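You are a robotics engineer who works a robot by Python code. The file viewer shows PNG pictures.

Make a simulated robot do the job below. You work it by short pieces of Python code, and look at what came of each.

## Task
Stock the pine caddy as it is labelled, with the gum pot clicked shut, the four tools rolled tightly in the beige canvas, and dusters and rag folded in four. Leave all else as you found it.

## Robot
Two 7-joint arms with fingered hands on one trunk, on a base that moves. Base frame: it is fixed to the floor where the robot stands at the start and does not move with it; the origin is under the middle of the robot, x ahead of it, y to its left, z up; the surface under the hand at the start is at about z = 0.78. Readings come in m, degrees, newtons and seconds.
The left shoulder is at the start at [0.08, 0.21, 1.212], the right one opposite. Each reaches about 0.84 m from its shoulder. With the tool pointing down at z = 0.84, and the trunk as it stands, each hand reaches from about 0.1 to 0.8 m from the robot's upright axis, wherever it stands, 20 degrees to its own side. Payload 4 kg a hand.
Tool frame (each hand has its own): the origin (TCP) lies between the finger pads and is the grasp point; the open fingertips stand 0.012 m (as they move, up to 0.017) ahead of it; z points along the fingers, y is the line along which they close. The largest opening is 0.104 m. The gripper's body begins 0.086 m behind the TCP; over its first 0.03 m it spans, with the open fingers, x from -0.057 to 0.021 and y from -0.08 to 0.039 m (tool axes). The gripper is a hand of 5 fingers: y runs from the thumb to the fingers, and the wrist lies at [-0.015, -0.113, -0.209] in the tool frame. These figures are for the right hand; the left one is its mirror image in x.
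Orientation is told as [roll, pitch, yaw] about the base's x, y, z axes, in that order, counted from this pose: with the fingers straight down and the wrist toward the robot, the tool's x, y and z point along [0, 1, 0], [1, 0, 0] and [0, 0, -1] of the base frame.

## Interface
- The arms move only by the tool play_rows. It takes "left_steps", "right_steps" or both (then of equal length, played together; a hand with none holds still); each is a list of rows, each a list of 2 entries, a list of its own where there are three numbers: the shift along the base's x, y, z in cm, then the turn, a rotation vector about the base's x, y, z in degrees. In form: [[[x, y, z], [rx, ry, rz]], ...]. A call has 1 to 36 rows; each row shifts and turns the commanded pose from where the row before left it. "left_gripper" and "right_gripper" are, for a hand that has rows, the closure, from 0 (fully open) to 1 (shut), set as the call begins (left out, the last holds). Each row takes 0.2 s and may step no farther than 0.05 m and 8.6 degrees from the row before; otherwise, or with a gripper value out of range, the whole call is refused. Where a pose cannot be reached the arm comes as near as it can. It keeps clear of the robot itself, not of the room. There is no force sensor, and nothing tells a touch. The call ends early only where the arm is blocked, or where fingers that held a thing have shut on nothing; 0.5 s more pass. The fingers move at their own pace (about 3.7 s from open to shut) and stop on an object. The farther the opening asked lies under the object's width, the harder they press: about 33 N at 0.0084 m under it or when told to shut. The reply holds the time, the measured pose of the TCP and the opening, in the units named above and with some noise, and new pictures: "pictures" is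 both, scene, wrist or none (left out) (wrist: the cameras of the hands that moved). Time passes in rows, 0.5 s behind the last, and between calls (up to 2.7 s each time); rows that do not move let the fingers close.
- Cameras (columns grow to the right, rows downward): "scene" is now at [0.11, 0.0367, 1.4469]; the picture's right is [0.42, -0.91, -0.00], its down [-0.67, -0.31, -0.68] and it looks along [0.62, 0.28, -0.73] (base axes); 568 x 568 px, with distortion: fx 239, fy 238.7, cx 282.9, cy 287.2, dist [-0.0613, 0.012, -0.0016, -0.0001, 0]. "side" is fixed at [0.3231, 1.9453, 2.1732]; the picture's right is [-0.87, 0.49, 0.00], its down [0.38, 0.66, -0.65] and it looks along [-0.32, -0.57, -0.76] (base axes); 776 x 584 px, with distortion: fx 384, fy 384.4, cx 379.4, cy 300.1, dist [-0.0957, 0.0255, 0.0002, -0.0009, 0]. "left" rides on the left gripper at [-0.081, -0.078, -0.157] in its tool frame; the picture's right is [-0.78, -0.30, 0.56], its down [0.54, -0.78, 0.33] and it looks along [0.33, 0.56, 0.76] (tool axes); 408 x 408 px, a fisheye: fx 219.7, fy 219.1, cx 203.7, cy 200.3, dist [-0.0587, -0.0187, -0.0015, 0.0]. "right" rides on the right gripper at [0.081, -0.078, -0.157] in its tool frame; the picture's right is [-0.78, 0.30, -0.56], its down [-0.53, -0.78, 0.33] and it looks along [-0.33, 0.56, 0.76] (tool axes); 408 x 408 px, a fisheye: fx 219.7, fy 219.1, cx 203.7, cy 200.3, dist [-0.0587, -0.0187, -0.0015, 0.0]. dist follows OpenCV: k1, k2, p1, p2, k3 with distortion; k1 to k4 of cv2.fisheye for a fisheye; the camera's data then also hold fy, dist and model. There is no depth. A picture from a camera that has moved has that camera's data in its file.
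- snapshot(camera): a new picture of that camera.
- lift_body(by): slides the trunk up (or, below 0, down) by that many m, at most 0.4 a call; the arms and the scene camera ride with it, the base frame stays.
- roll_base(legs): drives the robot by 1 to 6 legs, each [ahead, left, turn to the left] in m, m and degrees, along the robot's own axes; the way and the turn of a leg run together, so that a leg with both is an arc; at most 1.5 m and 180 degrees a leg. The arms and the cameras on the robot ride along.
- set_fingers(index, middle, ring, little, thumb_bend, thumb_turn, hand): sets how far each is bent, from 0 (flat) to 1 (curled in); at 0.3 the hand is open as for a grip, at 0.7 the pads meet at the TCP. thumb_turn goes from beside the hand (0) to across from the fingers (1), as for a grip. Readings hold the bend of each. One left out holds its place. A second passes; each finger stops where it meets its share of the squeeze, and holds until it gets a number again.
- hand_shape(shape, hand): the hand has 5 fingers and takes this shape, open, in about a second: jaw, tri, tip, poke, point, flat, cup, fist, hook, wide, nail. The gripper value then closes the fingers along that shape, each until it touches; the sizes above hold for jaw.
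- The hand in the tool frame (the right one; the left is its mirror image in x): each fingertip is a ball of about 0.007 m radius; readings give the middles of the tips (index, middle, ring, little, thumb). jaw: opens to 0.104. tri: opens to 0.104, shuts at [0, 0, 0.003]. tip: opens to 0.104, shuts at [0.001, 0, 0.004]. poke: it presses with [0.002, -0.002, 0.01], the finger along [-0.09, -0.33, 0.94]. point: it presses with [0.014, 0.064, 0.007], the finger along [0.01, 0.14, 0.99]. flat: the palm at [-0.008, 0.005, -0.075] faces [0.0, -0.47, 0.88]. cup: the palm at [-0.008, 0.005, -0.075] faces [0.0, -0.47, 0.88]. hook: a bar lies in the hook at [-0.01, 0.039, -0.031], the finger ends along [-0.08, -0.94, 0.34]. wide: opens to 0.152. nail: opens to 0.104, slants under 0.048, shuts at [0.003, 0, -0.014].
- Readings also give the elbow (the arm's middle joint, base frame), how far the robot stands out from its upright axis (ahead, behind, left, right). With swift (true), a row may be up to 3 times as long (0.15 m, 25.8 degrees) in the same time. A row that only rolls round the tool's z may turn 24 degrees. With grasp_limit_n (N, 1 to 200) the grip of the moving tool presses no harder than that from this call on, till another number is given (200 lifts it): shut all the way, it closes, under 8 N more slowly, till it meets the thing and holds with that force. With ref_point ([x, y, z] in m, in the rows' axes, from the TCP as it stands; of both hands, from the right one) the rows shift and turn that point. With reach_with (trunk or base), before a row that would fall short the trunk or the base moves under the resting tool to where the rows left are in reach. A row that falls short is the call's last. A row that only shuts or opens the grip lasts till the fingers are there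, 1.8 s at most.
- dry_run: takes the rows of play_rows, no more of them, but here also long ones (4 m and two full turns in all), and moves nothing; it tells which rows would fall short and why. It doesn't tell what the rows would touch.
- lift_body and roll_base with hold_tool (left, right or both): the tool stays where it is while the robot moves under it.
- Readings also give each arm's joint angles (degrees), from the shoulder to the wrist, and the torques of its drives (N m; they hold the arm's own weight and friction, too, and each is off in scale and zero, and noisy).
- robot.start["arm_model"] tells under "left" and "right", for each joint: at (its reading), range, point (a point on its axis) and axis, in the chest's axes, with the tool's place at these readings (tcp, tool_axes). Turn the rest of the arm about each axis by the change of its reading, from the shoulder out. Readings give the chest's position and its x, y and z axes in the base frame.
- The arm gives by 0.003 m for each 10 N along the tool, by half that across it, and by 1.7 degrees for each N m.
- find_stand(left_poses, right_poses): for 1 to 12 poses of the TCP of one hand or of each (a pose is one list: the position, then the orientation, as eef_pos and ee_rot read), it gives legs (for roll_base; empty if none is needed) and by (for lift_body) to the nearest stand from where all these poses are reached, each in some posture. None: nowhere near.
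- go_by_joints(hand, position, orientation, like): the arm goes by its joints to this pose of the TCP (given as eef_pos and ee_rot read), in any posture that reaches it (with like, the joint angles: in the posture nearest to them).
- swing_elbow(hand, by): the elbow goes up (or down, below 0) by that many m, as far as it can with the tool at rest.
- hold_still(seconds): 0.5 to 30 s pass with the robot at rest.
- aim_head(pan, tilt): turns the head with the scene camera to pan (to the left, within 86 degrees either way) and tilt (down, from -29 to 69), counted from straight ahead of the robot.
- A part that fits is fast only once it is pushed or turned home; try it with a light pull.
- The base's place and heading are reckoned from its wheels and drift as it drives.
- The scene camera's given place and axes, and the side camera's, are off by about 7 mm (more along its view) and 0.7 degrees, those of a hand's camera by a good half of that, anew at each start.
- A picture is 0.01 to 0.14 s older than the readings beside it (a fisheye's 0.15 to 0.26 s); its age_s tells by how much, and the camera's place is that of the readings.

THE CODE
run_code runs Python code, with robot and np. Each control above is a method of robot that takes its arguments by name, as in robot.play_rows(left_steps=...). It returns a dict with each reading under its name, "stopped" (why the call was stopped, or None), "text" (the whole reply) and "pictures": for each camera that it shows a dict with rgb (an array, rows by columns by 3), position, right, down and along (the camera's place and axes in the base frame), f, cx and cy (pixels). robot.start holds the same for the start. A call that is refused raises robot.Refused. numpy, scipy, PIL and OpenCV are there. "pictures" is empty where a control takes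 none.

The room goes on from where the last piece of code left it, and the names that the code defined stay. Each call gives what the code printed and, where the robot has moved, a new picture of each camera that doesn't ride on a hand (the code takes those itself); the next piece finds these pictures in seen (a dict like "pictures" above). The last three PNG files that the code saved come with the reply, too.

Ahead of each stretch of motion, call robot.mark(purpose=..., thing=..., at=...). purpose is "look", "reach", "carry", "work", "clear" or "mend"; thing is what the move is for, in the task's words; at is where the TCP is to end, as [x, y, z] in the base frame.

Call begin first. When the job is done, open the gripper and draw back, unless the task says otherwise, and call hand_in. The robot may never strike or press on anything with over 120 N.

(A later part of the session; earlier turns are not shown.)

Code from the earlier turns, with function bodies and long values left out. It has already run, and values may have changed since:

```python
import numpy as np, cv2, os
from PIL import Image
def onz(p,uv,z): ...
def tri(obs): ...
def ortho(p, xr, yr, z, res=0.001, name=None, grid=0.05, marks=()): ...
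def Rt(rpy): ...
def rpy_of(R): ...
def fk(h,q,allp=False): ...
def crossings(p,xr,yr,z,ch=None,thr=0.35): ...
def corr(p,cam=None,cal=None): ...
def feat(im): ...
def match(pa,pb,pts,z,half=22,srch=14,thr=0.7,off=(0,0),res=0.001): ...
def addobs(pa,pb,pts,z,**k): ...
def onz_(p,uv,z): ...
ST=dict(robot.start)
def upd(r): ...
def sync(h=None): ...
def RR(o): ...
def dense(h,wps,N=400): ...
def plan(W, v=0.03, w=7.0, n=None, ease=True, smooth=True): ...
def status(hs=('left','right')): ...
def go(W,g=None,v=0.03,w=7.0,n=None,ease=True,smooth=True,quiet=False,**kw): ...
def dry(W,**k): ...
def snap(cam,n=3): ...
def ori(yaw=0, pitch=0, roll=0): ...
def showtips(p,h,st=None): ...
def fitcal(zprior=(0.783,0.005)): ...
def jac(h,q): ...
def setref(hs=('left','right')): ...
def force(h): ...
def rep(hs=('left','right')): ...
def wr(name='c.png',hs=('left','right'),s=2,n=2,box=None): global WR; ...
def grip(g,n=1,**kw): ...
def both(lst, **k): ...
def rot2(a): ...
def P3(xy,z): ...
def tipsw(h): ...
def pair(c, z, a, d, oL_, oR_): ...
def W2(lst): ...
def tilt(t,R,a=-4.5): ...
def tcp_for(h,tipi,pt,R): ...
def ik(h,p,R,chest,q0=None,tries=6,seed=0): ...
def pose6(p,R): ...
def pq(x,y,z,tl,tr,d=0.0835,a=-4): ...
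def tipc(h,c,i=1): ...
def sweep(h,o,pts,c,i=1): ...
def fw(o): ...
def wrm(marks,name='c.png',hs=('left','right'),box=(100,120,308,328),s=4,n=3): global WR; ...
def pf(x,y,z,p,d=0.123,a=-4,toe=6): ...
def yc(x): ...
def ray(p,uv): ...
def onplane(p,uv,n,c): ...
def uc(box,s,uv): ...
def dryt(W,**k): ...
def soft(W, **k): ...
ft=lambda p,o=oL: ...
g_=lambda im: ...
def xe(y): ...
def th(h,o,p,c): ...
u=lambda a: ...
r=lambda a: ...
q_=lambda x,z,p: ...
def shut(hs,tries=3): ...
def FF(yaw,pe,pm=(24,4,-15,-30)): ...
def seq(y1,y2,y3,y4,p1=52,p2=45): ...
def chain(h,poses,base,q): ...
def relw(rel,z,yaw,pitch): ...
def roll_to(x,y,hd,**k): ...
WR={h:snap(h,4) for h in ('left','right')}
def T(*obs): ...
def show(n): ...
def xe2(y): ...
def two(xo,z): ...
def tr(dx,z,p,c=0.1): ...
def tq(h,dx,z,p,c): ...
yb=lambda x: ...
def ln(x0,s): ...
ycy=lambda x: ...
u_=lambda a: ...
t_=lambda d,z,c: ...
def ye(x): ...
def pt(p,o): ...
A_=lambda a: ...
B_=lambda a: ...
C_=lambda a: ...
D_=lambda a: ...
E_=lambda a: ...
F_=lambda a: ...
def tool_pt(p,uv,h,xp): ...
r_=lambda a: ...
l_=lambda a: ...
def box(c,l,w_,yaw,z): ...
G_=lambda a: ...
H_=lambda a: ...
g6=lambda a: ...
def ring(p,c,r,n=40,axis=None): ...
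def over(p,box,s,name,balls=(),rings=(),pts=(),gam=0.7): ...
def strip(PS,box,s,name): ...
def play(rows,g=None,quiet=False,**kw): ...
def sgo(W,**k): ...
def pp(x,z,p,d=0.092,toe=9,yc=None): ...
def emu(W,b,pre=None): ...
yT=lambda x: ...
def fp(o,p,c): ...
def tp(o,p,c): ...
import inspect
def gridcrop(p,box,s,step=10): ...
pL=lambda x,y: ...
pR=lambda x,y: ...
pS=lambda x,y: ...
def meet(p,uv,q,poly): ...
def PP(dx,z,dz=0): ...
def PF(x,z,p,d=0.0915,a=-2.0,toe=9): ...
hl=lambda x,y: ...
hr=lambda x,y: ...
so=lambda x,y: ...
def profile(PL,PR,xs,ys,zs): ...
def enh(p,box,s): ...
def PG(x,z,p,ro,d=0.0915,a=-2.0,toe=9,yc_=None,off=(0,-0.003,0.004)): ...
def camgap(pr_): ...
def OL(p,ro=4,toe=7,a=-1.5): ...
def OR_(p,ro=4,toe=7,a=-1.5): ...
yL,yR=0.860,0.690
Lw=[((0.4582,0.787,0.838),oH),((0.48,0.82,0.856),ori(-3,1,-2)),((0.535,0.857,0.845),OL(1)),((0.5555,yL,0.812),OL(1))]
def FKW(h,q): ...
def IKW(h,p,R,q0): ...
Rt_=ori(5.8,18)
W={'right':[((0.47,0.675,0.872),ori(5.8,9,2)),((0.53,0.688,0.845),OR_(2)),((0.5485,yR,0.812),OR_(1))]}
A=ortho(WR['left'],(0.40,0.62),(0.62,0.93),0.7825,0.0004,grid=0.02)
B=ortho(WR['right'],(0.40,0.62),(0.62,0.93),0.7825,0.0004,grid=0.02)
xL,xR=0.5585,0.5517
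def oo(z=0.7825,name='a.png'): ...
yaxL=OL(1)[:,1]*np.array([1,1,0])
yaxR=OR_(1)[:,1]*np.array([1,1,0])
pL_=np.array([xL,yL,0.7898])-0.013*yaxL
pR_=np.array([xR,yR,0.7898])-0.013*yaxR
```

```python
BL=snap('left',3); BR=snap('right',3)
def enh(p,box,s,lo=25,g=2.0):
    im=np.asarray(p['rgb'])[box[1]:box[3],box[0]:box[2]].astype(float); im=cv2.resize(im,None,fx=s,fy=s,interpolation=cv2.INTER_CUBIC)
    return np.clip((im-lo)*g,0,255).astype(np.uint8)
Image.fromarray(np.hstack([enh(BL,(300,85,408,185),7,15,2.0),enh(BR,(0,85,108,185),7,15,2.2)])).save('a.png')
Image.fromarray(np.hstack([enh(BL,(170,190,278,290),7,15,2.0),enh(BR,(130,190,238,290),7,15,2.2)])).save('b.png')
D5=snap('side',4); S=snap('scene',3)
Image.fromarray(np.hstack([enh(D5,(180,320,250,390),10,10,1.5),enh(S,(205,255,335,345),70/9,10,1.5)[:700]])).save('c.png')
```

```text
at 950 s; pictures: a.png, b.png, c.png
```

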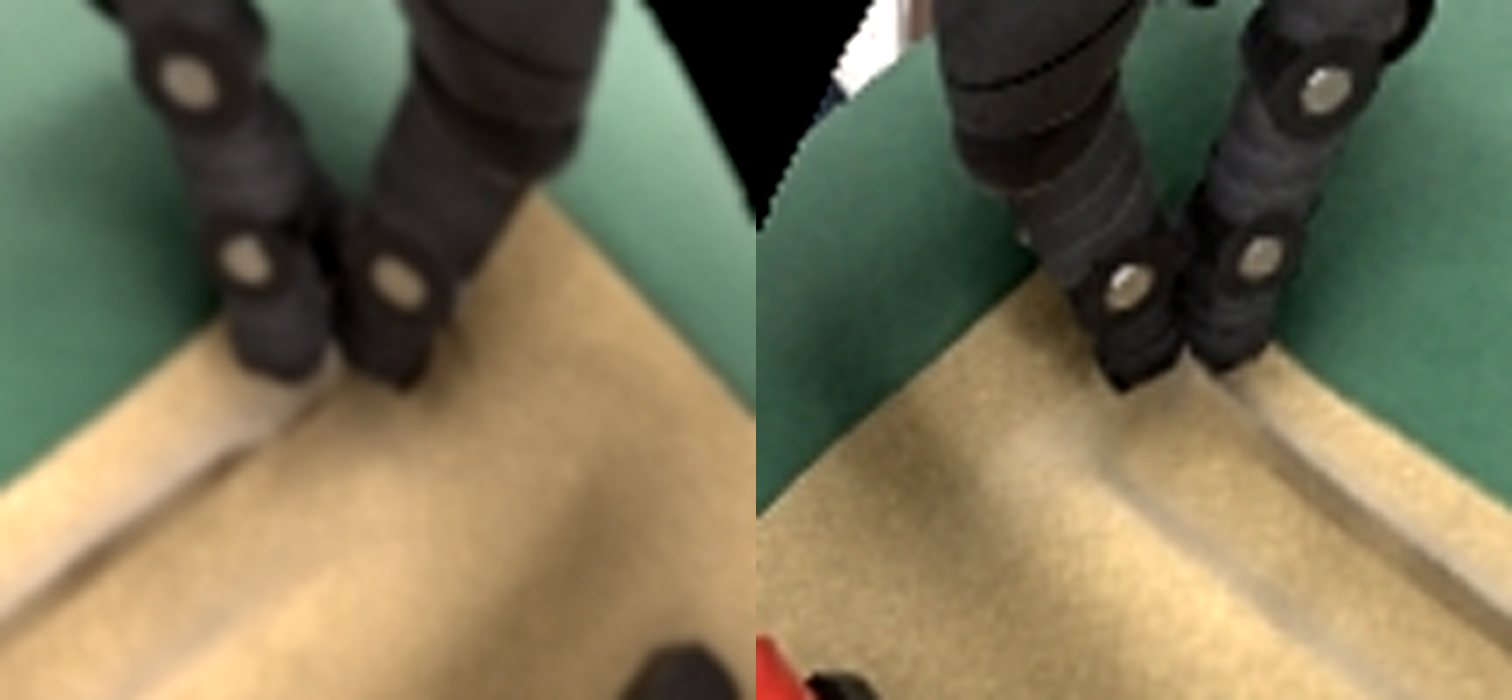

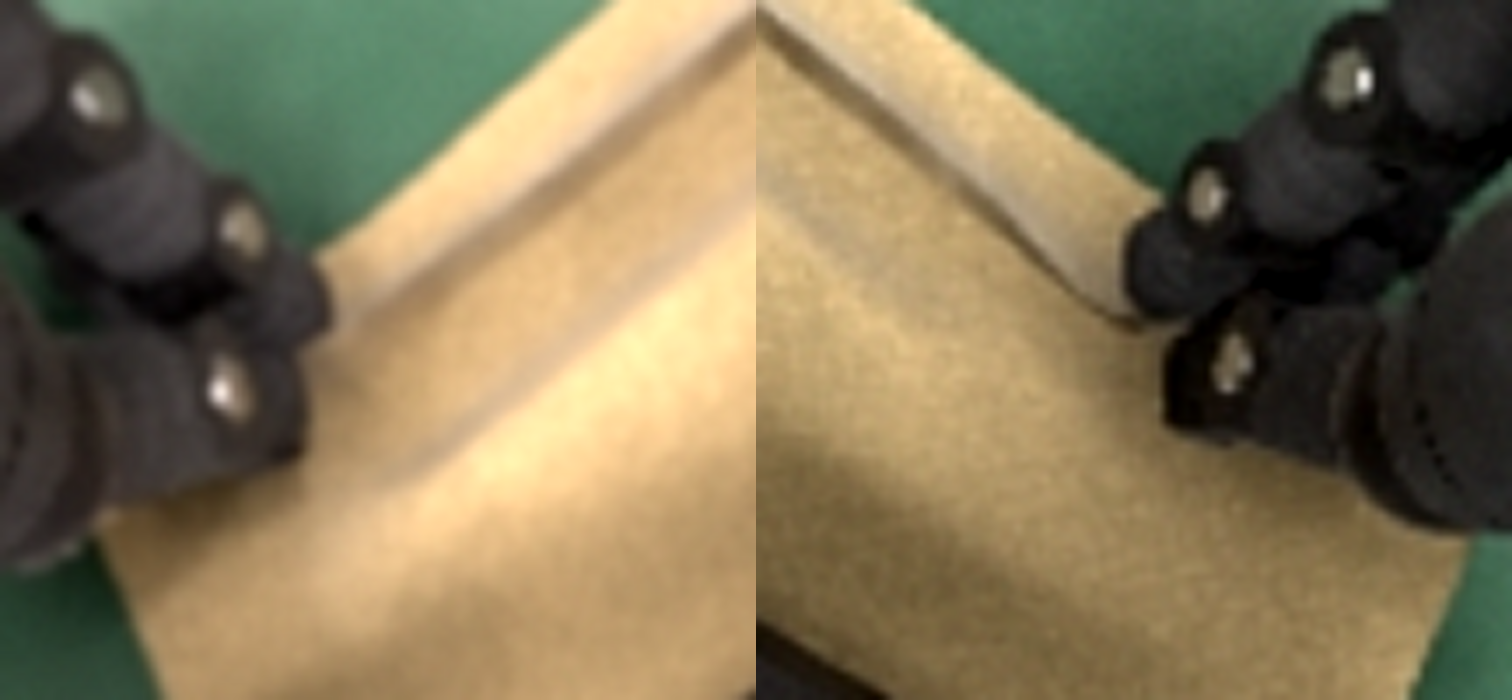

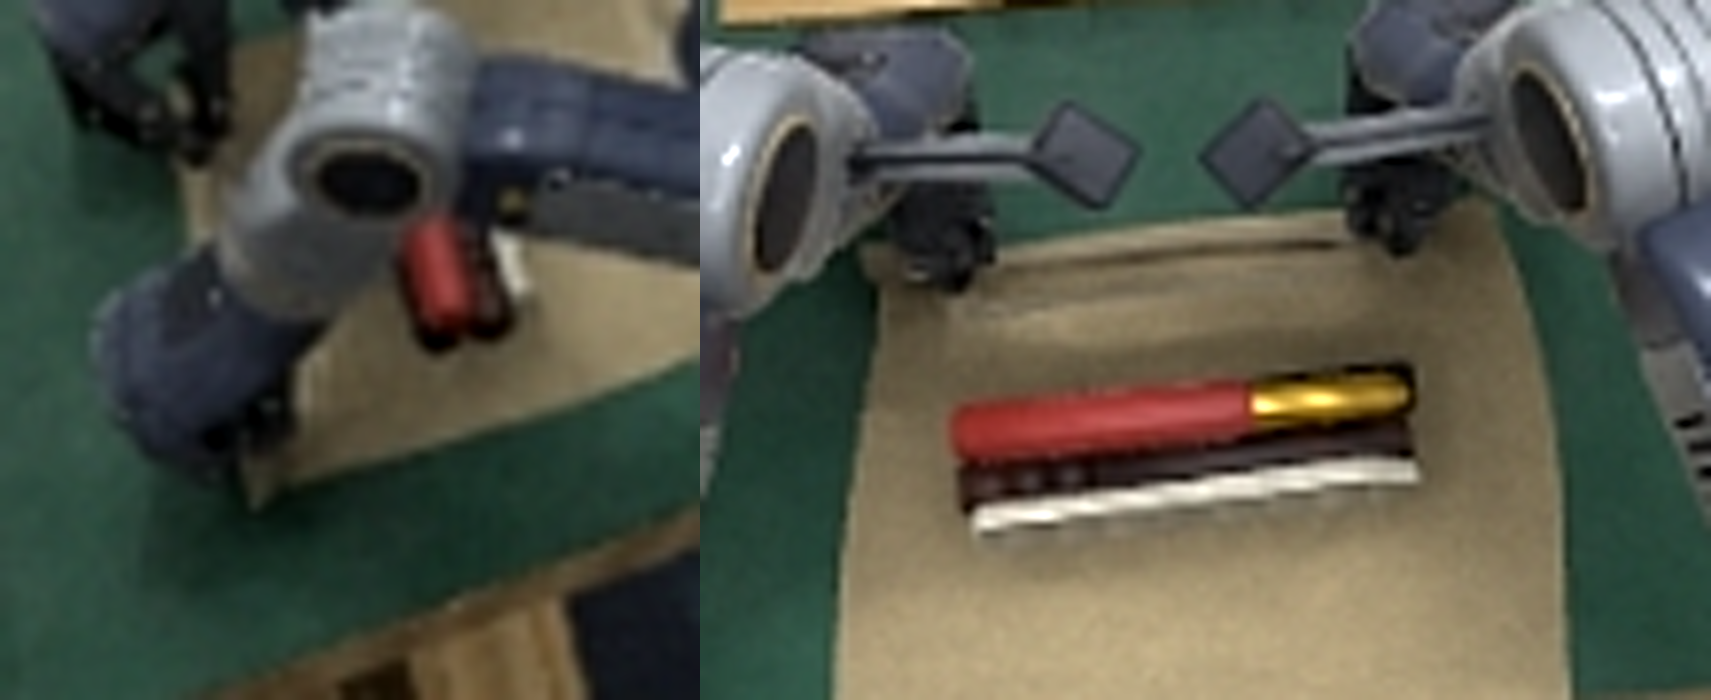

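```python
robot.mark(purpose='work',thing='beige canvas',at=[0.535,0.861,0.815])
soft({'left':[(pL_+np.array([0,0,0.008]),OL(3)),(pL_+np.array([-0.005,0,0.024]),OL(10))],'right':[(pR_+np.array([0,0,0.008]),OR_(3)),(pR_+np.array([-0.005,0,0.024]),OR_(10))]},v=0.006,quiet=True)
rep()
for h in ('left','right'): print(np.round(tipsw(h)[[0,1,4]],4))
wr('b.png',n=1); oo()
```

```text
l cmd z 0.8138 err [-0.   0.2  0.2] F [-0.3 -0.7  1.3] gap 0.0 tipz [  3.7   4.3 -64.9 -70.2   4. ] tipy [ 1.3  3.3 -4.1 -5.9 -7.8]
r cmd z 0.8138 err [-0.4  0.5  0.7] F [-0.3  0.7  1.2] gap 0.0 tipz [  3.4   2.8 -65.8 -69.9   4.7] tipy [ 3.2  6.7 -3.8 -5.  -3.2]
[[0.5412 0.8536 0.8112]
 [0.5456 0.868  0.8098]
 [0.5338 0.8637 0.8087]]
[[0.5358 0.7009 0.8125]
 [0.5415 0.6809 0.8123]
 [0.5311 0.6893 0.8093]]
at 951 s; pictures: scene, side, b.png, a.png
```

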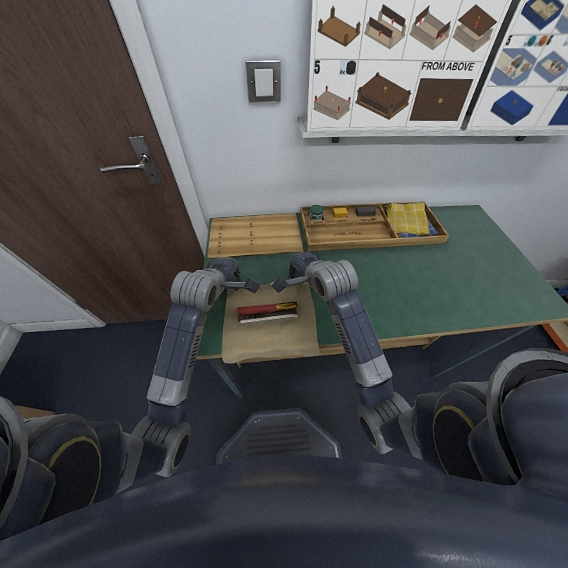

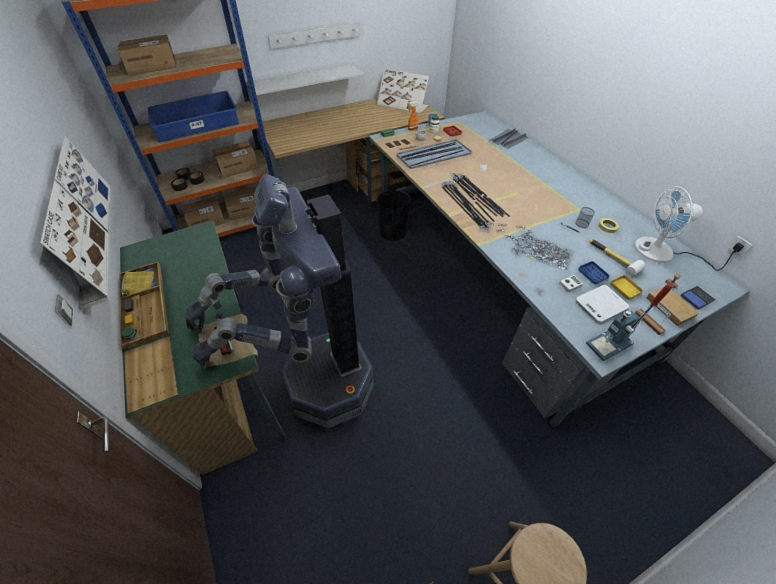

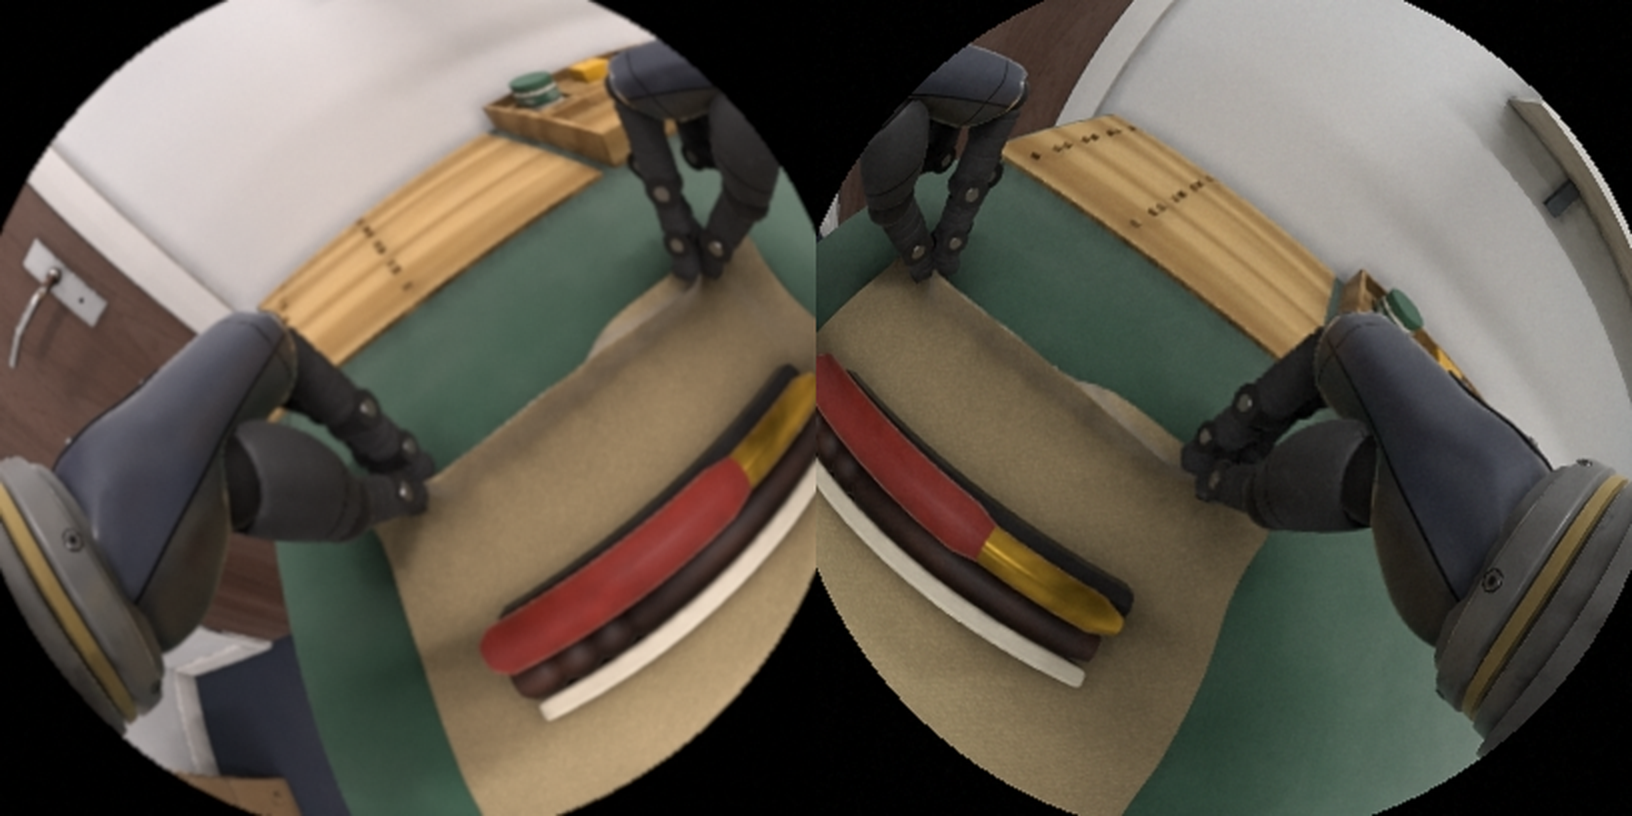

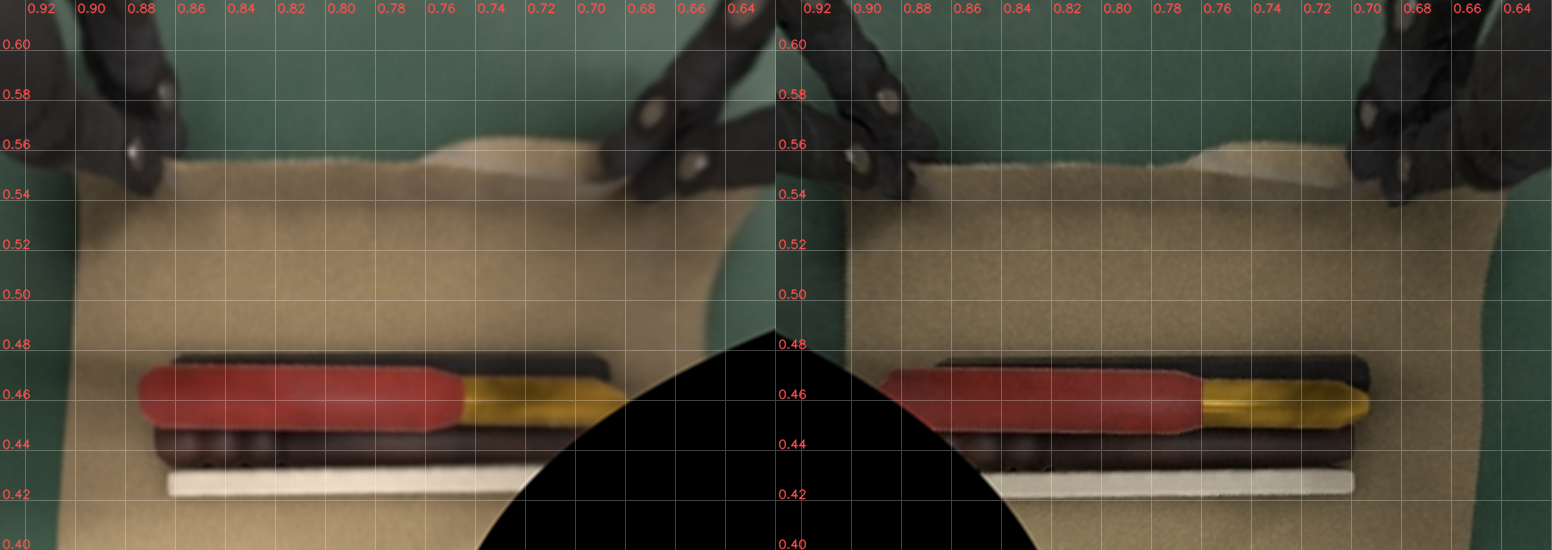

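```python
def invo(l,phi):
    f=np.radians(phi); f1=np.radians(119.5)
    if f<=f1: c=(0.467,0.792); r0=0.0102; rem=l-r0*f
    else: c=(0.4555,0.809); r0=0.0118; rem=l-0.0102*f1-0.0204-r0*(f-f1)
    return np.array([c[0]+r0*np.sin(f)+rem*np.cos(f),c[1]-r0*np.cos(f)+rem*np.sin(f)])
offG=np.array([0,-0.002,0.008])
def FG(phi,p,lL=0.081,lR=0.075,dy=0.0):
    a=invo(lL,phi); b_=invo(lR,phi); Rl=OL(p); R2=OR_(p)
    return ((np.array([a[0],0.8625+dy,a[1]])-Rl@offG,Rl),(np.array([b_[0],0.6900+dy,b_[1]])-R2@offG,R2))
Wf=[FG(35,14),FG(60,20,dy=0.001),FG(90,28,dy=0.002),FG(120,36,dy=0.003)]; Wg=[FG(142,42,dy=0.003),FG(162,46,dy=0.003)]
for q in Wf+Wg: print(np.round(q[0][0],4),np.round(q[1][0],4),camgap(q))
Wn=[PF(0.38,0.835,52),PF(0.31,0.825,62),PF(0.285,0.778,68)]
print(dryt(W2(Wf+Wg))); print(dryt(W2(Wf+Wg+Wn)))
```

```text
[0.5342 0.8631 0.8348] [0.5292 0.6894 0.8313] 0.0631
[0.5102 0.8642 0.856 ] [0.5072 0.6904 0.8508] 0.0668
[0.4753 0.8653 0.865 ] [0.4753 0.6913 0.859 ] 0.0711
[0.4432 0.8665 0.8565] [0.4461 0.6922 0.8513] 0.0747
[0.4317 0.8666 0.8469] [0.4364 0.6921 0.8432] 0.0769
[0.4258 0.8667 0.8367] [0.4315 0.692  0.8348] 0.0781
every row is in reach
every row is in reach
at 951 s; pictures: scene, side
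```

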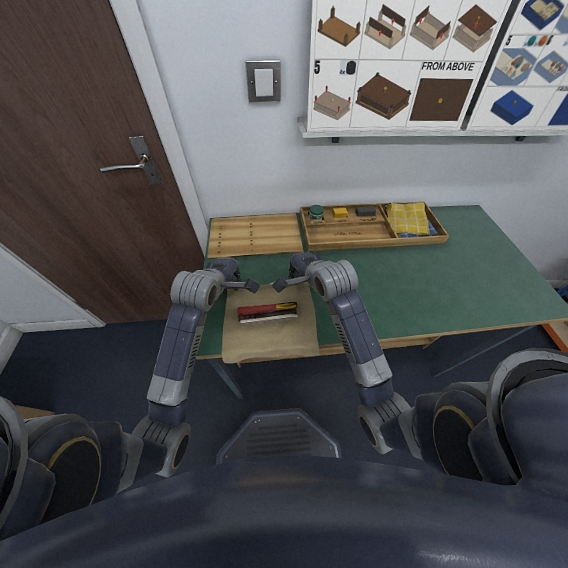

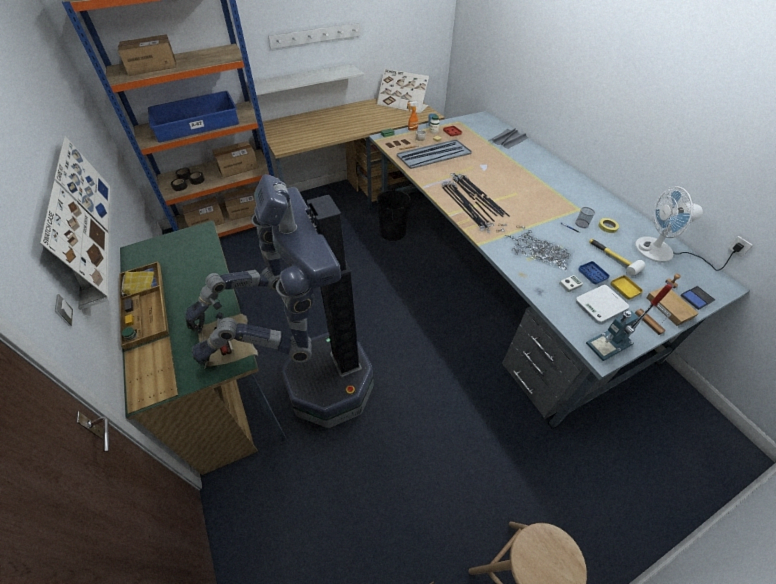

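```python
robot.mark(purpose='work',thing='beige canvas',at=[0.426,0.8667,0.837])
sgo(W2(Wf[:3]),v=0.012,w=5,quiet=True)
rep()
wr('b.png',n=1)
D6=snap('side',3)
over(D6,(185,300,275,385),9,'c.png')
```

```text
l cmd z 0.8650 err [-0.1 -0.1  0.5] F [ 8.2 -2.4 -1.5] gap 0.0 tipz [  3.7   4.2 -64.9 -70.2   4. ] tipy [ 1.3  1.9 -4.1 -5.9 -7.8]
r cmd z 0.8590 err [-0.5  0.1  0.2] F [ 9.5  2.8 -2.6] gap 0.0 tipz [  3.4   2.8 -65.8 -69.9   4.7] tipy [ 3.2  6.7 -3.8 -5.  -3.2]
at 954 s; pictures: scene, side, b.png, c.png
```

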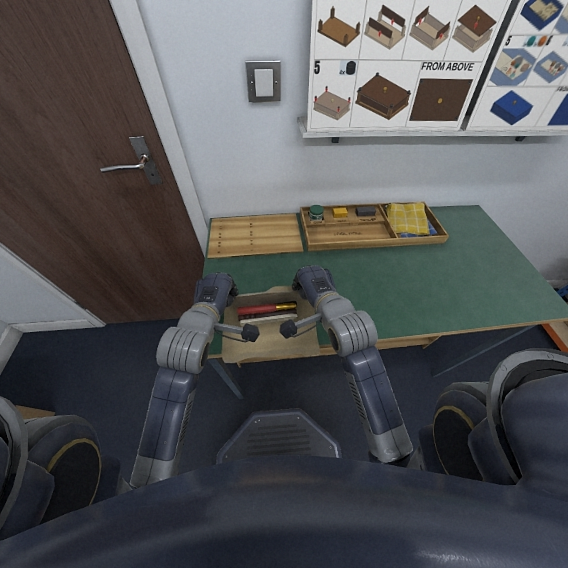

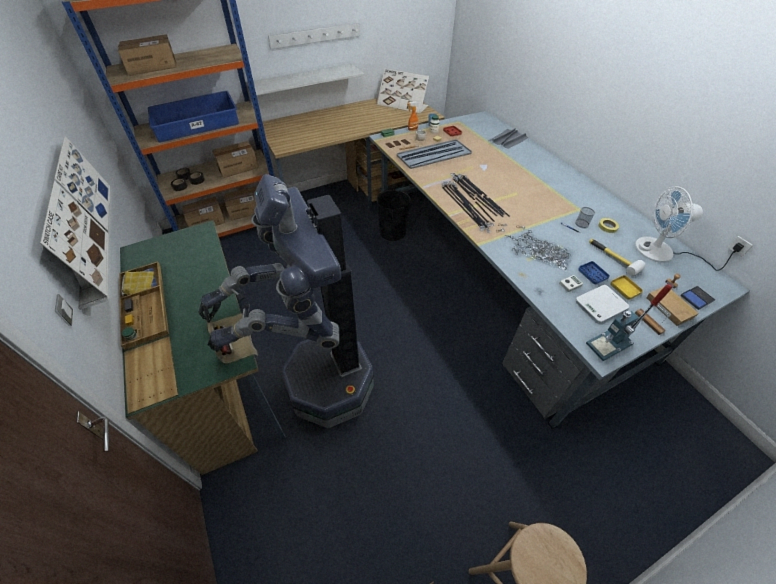

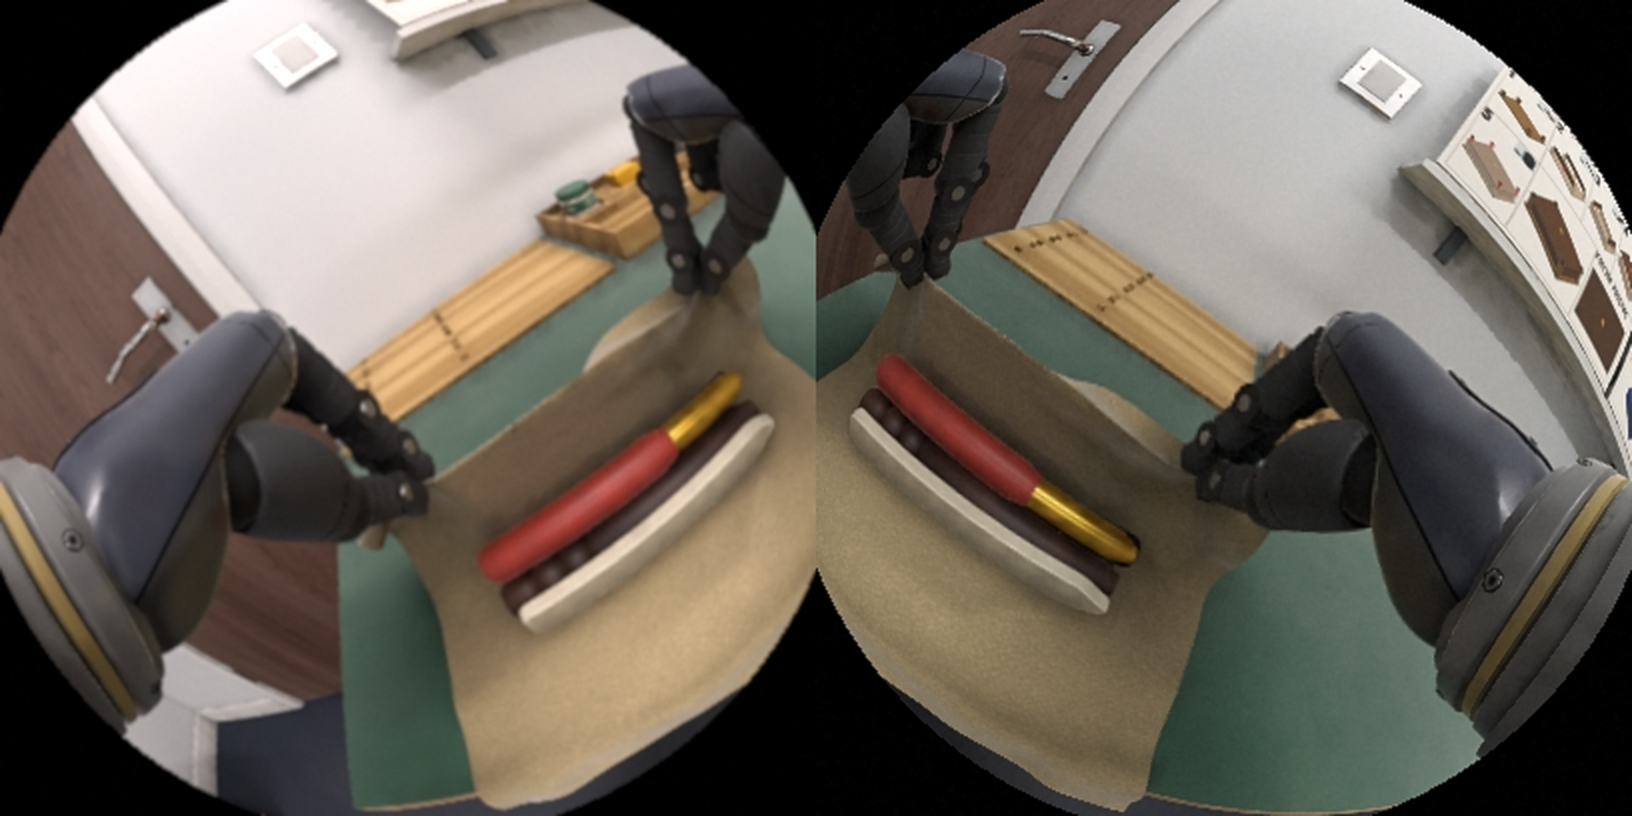

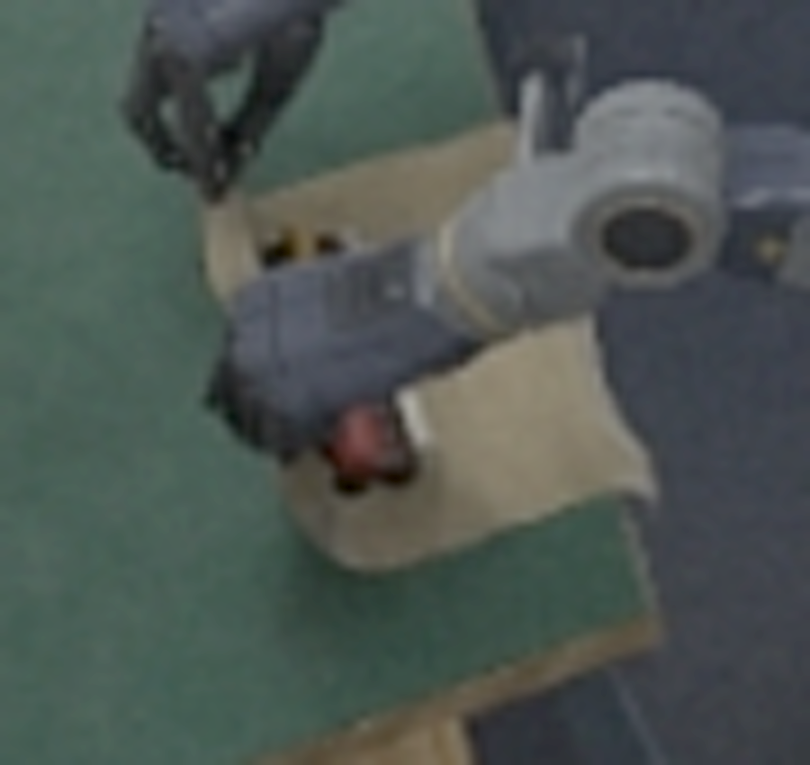

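```python
sgo(W2(Wf[3:]+Wg),v=0.009,w=4,quiet=True)
rep()
wr('b.png',n=1)
D7=snap('side',3)
over(D7,(185,300,275,385),9,'c.png')
S=snap('scene',2); ortho(S,(0.30,0.58),(0.60,0.96),0.80,0.0005,'a.png')
```

```text
l cmd z 0.8367 err [-1.3 -0.2  0.1] F [ 49.7 -10.2 -13.3] gap 0.0 tipz [  3.7   4.2 -64.9 -70.2   4.3] tipy [ 1.3  1.9 -4.1 -5.9 -8. ]
r cmd z 0.8348 err [-1.4  0.2  0. ] F [ 42.9  11.9 -11.8] gap 0.0 tipz [  3.4   2.8 -65.8 -69.9   4.7] tipy [ 3.2  6.7 -3.8 -5.  -3.2]
at 956 s; pictures: scene, side, b.png, c.png, a.png
```

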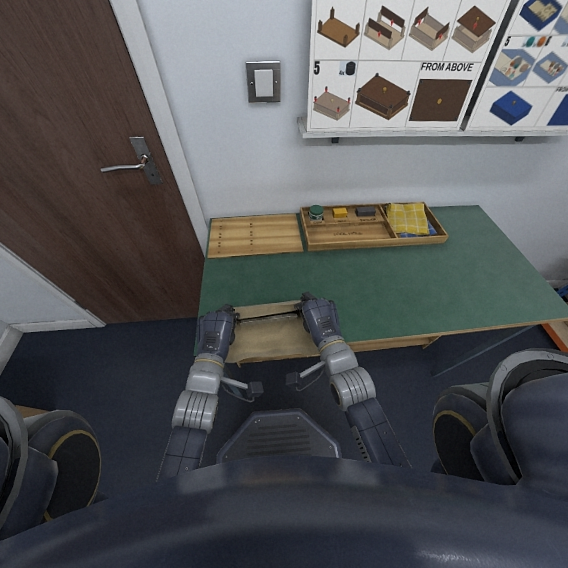

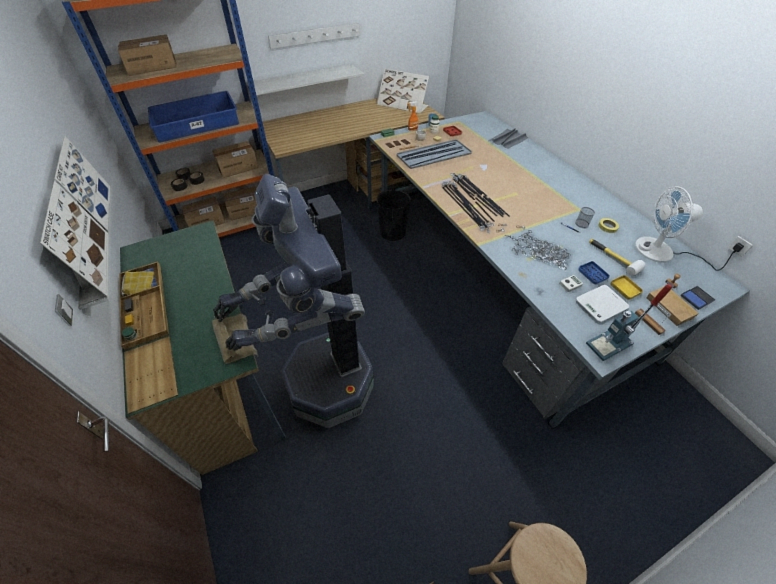

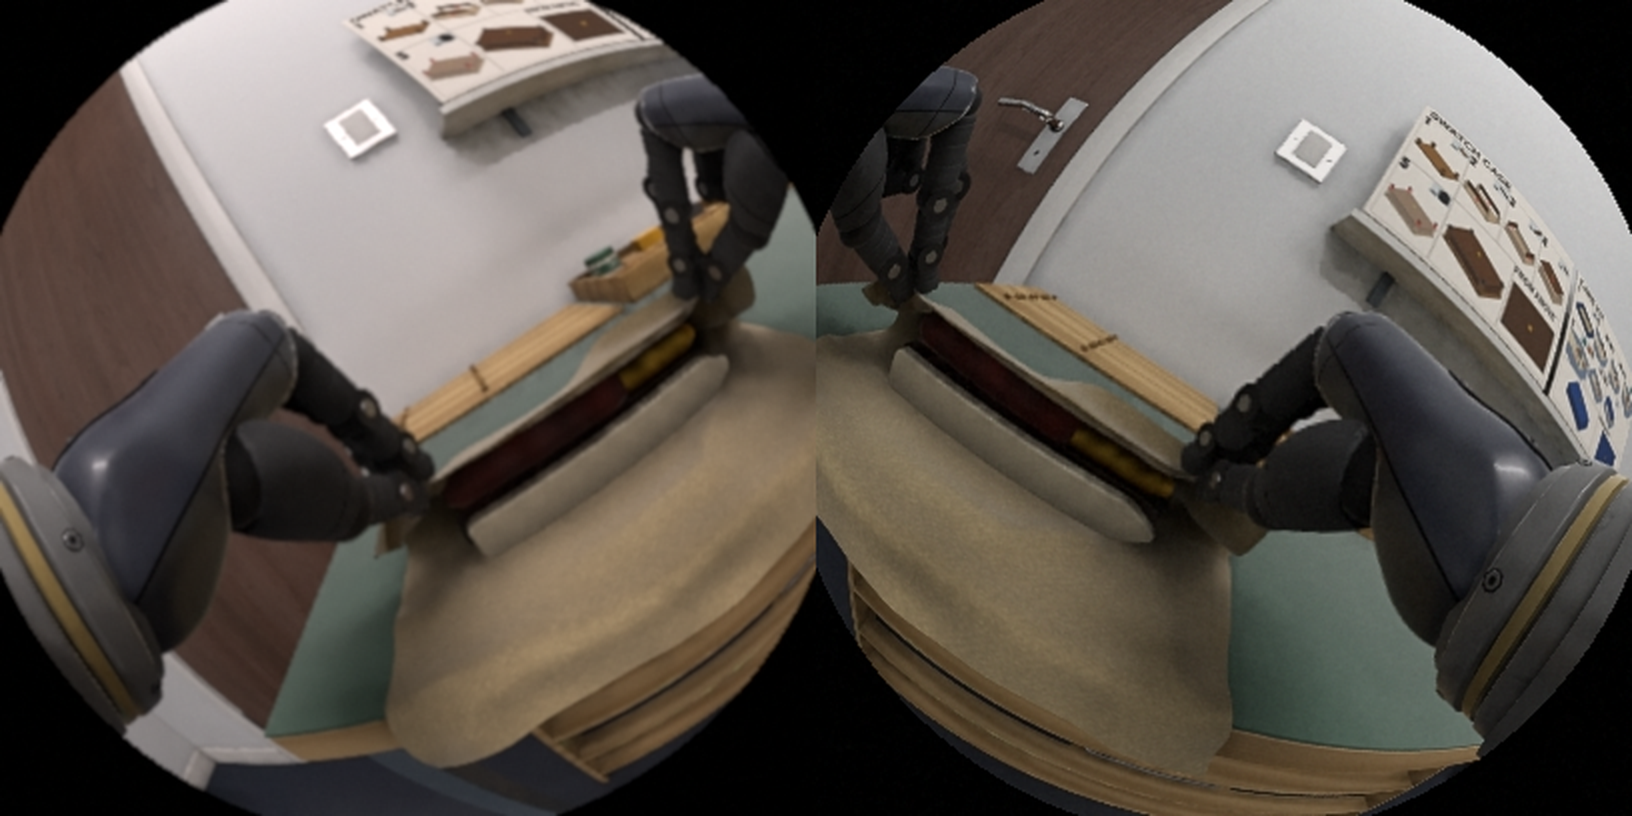

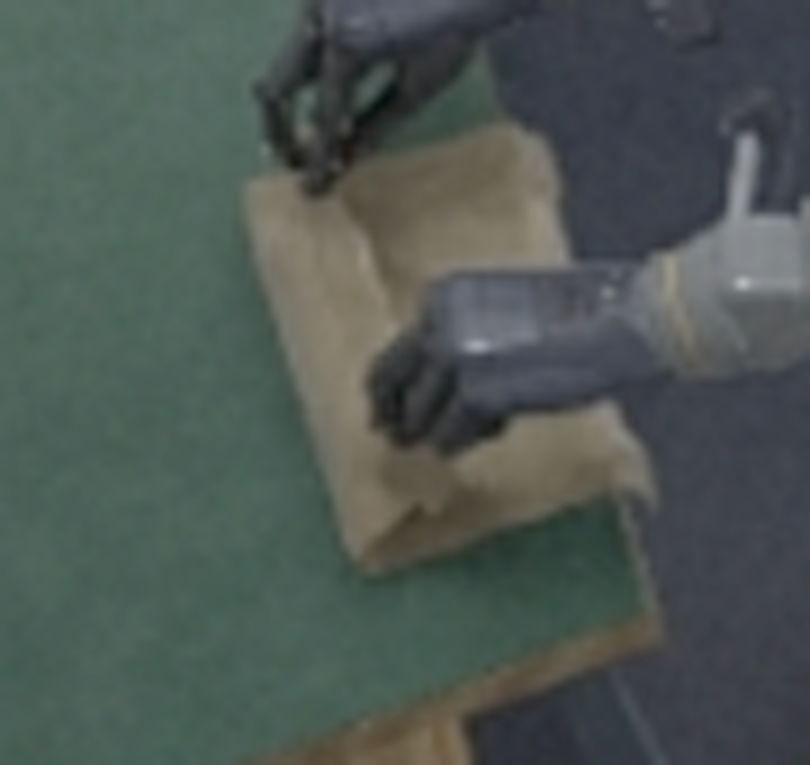

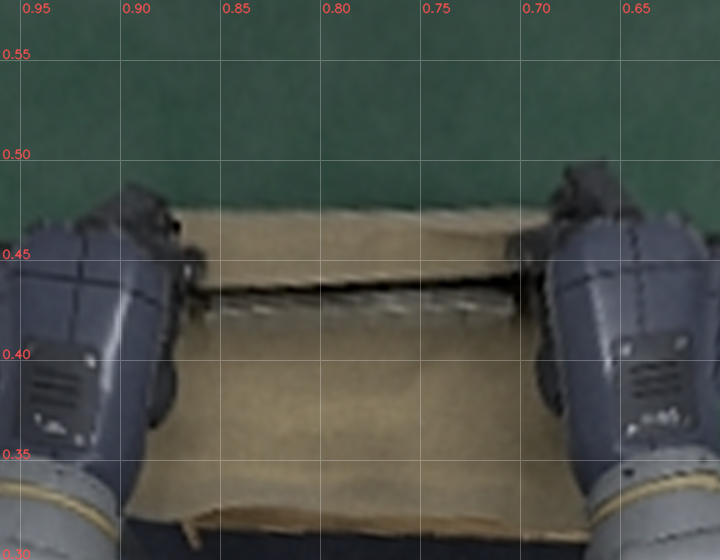

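```python
def FG2(phi,p,dl=0.0): return FG(phi,p,0.081+dl,0.075+dl,dy=0.003)
q1=FG2(182,50,0.003)
print(np.round(q1[0][0],4),np.round(q1[1][0],4))
sgo(W2([q1]),v=0.005,w=3,quiet=True)
B8={h:snap(h,1) for h in ('left','right')}
robot.mark(purpose='clear',thing='beige canvas',at=[0.39,0.868,0.832])
try: grip({'left':0.86,'right':0.86},n=2)
except RuntimeError: pass
sh=lambda q,d:tuple((p+np.array(d),R) for p,R in q)
q2=sh(FG2(182,54,0.003),(-0.03,0.001,0.006))
sgo(W2([q2]),g={'left':0.6,'right':0.6},v=0.012,quiet=True)
rep()
wr('b.png',n=1)
strip([B8['left'],B8['right']],(0,100,408,330),2,'a.png')
D8=snap('side',3)
over(D8,(185,300,275,385),9,'c.png')
```

```text
[0.421  0.8668 0.8264] [0.4269 0.692  0.8266]
l cmd z 0.8321 err [-0.7 -0.   0.4] F [47.3 -8.2 -9.7] gap 0.0421 tipz [  4.4   4.1 -56.2 -61.8   3.5] tipy [ 28.1  27.5  -6.7  -7.3 -28.8]
r cmd z 0.8323 err [-0.4  0.5  0.1] F [44.4 11.2 -9.1] gap 0.0421 tipz [  4.    3.9 -56.4 -62.2   3.6] tipy [ 28.1  27.8  -7.3  -9.  -28.8]
at 961 s; pictures: scene, side, b.png, a.png, c.png
```

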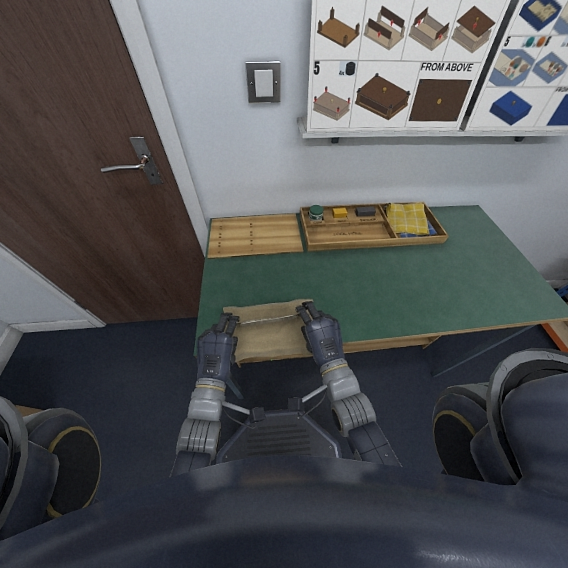

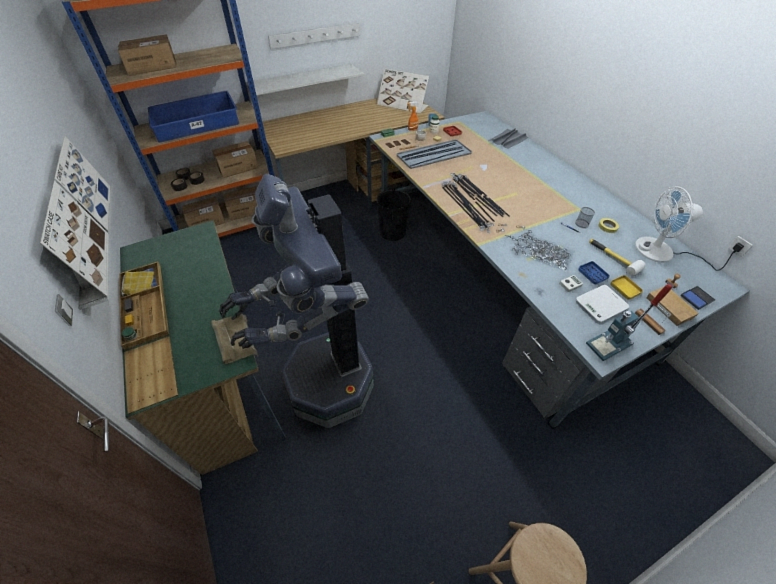

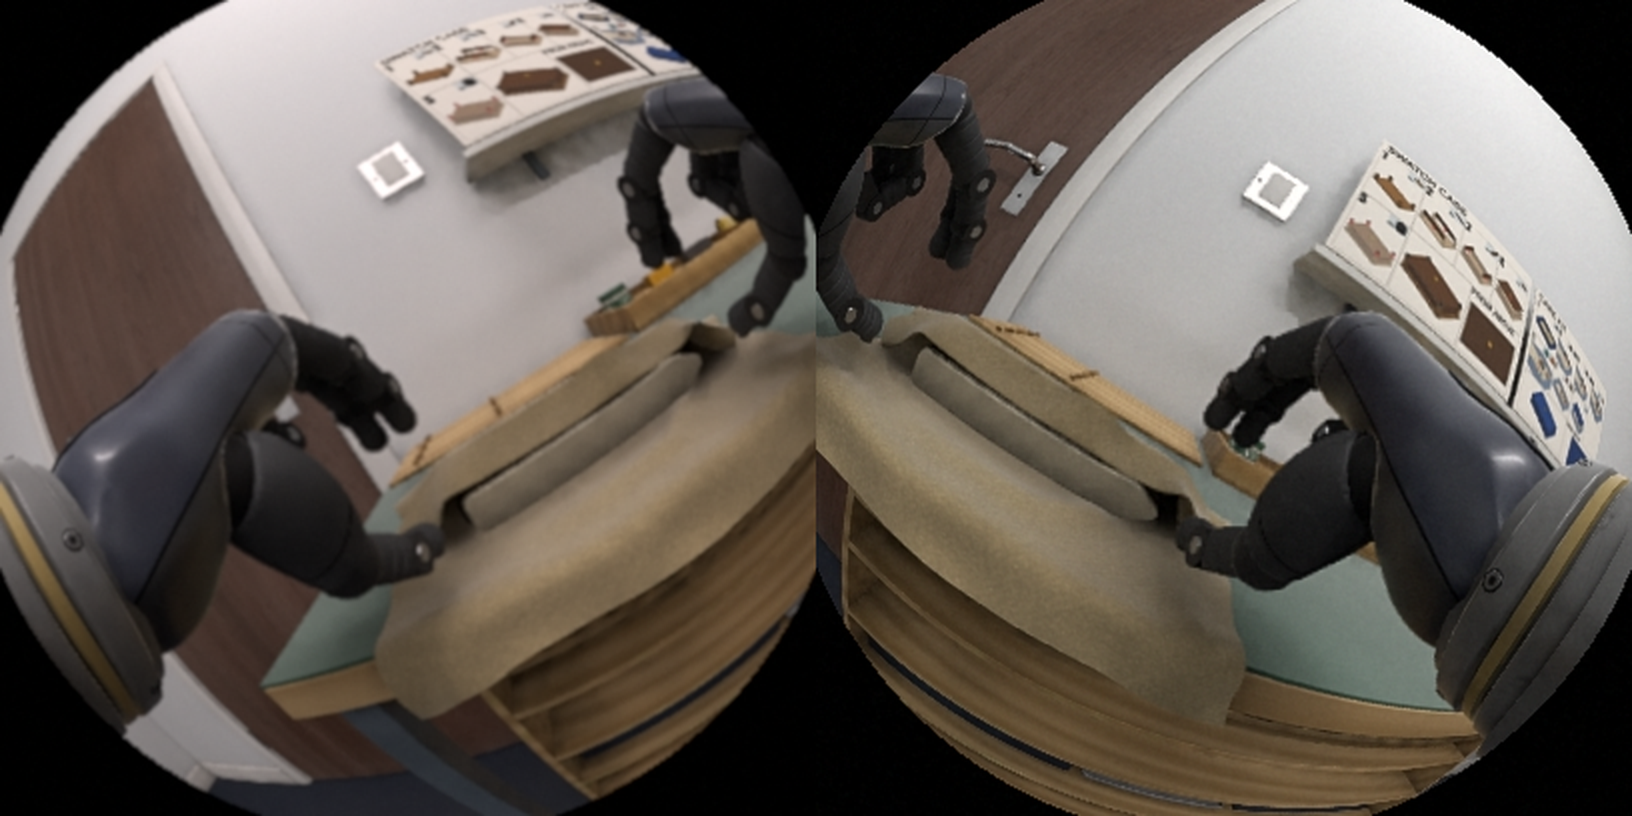

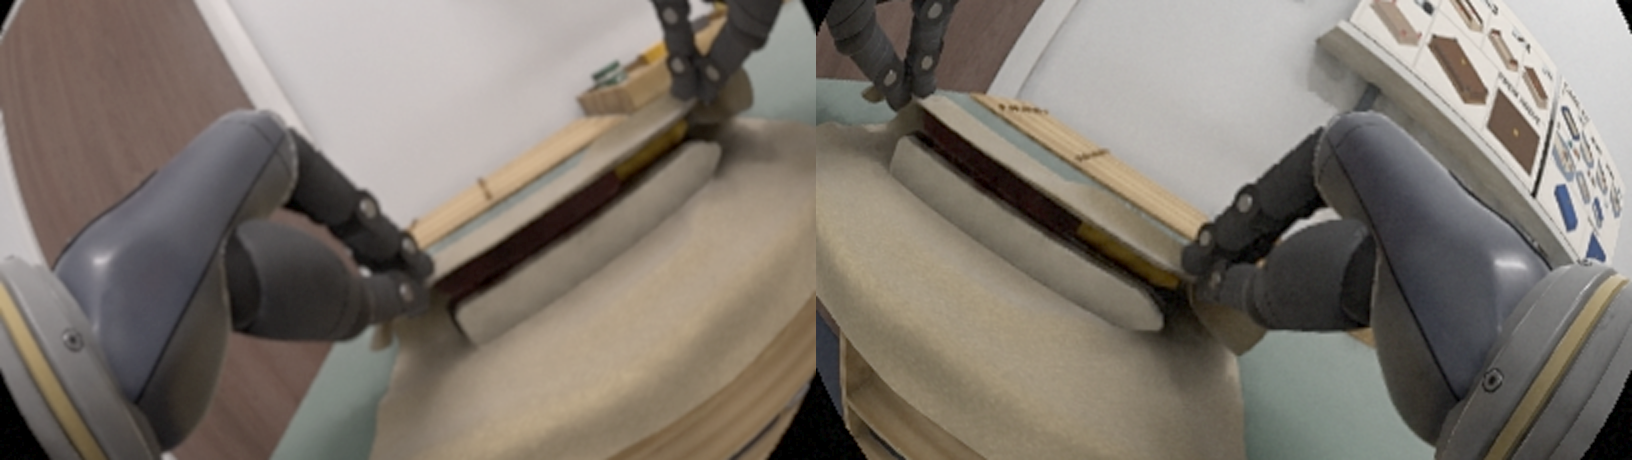

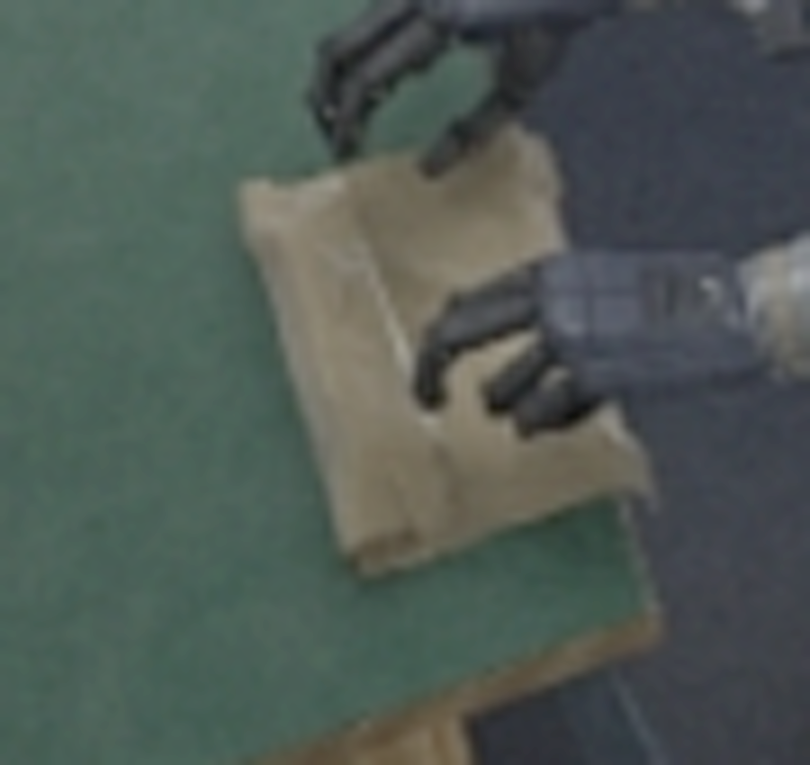

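```python
BL=snap('left',3); BR=snap('right',3); S=snap('scene',4); D8=snap('side',5)
Image.fromarray(np.hstack([enh(BL,(185,145,385,285),4,20,2.0),enh(BR,(20,145,220,285),4,20,2.0)])).save('a.png')
Image.fromarray(enh(S,(210,285,330,345),12,40,2.0)).save('b.png')
Image.fromarray(enh(D8,(205,312,255,370),14,50,2.0)).save('c.png')
```

```text
at 961 s; pictures: a.png, b.png, c.png
```

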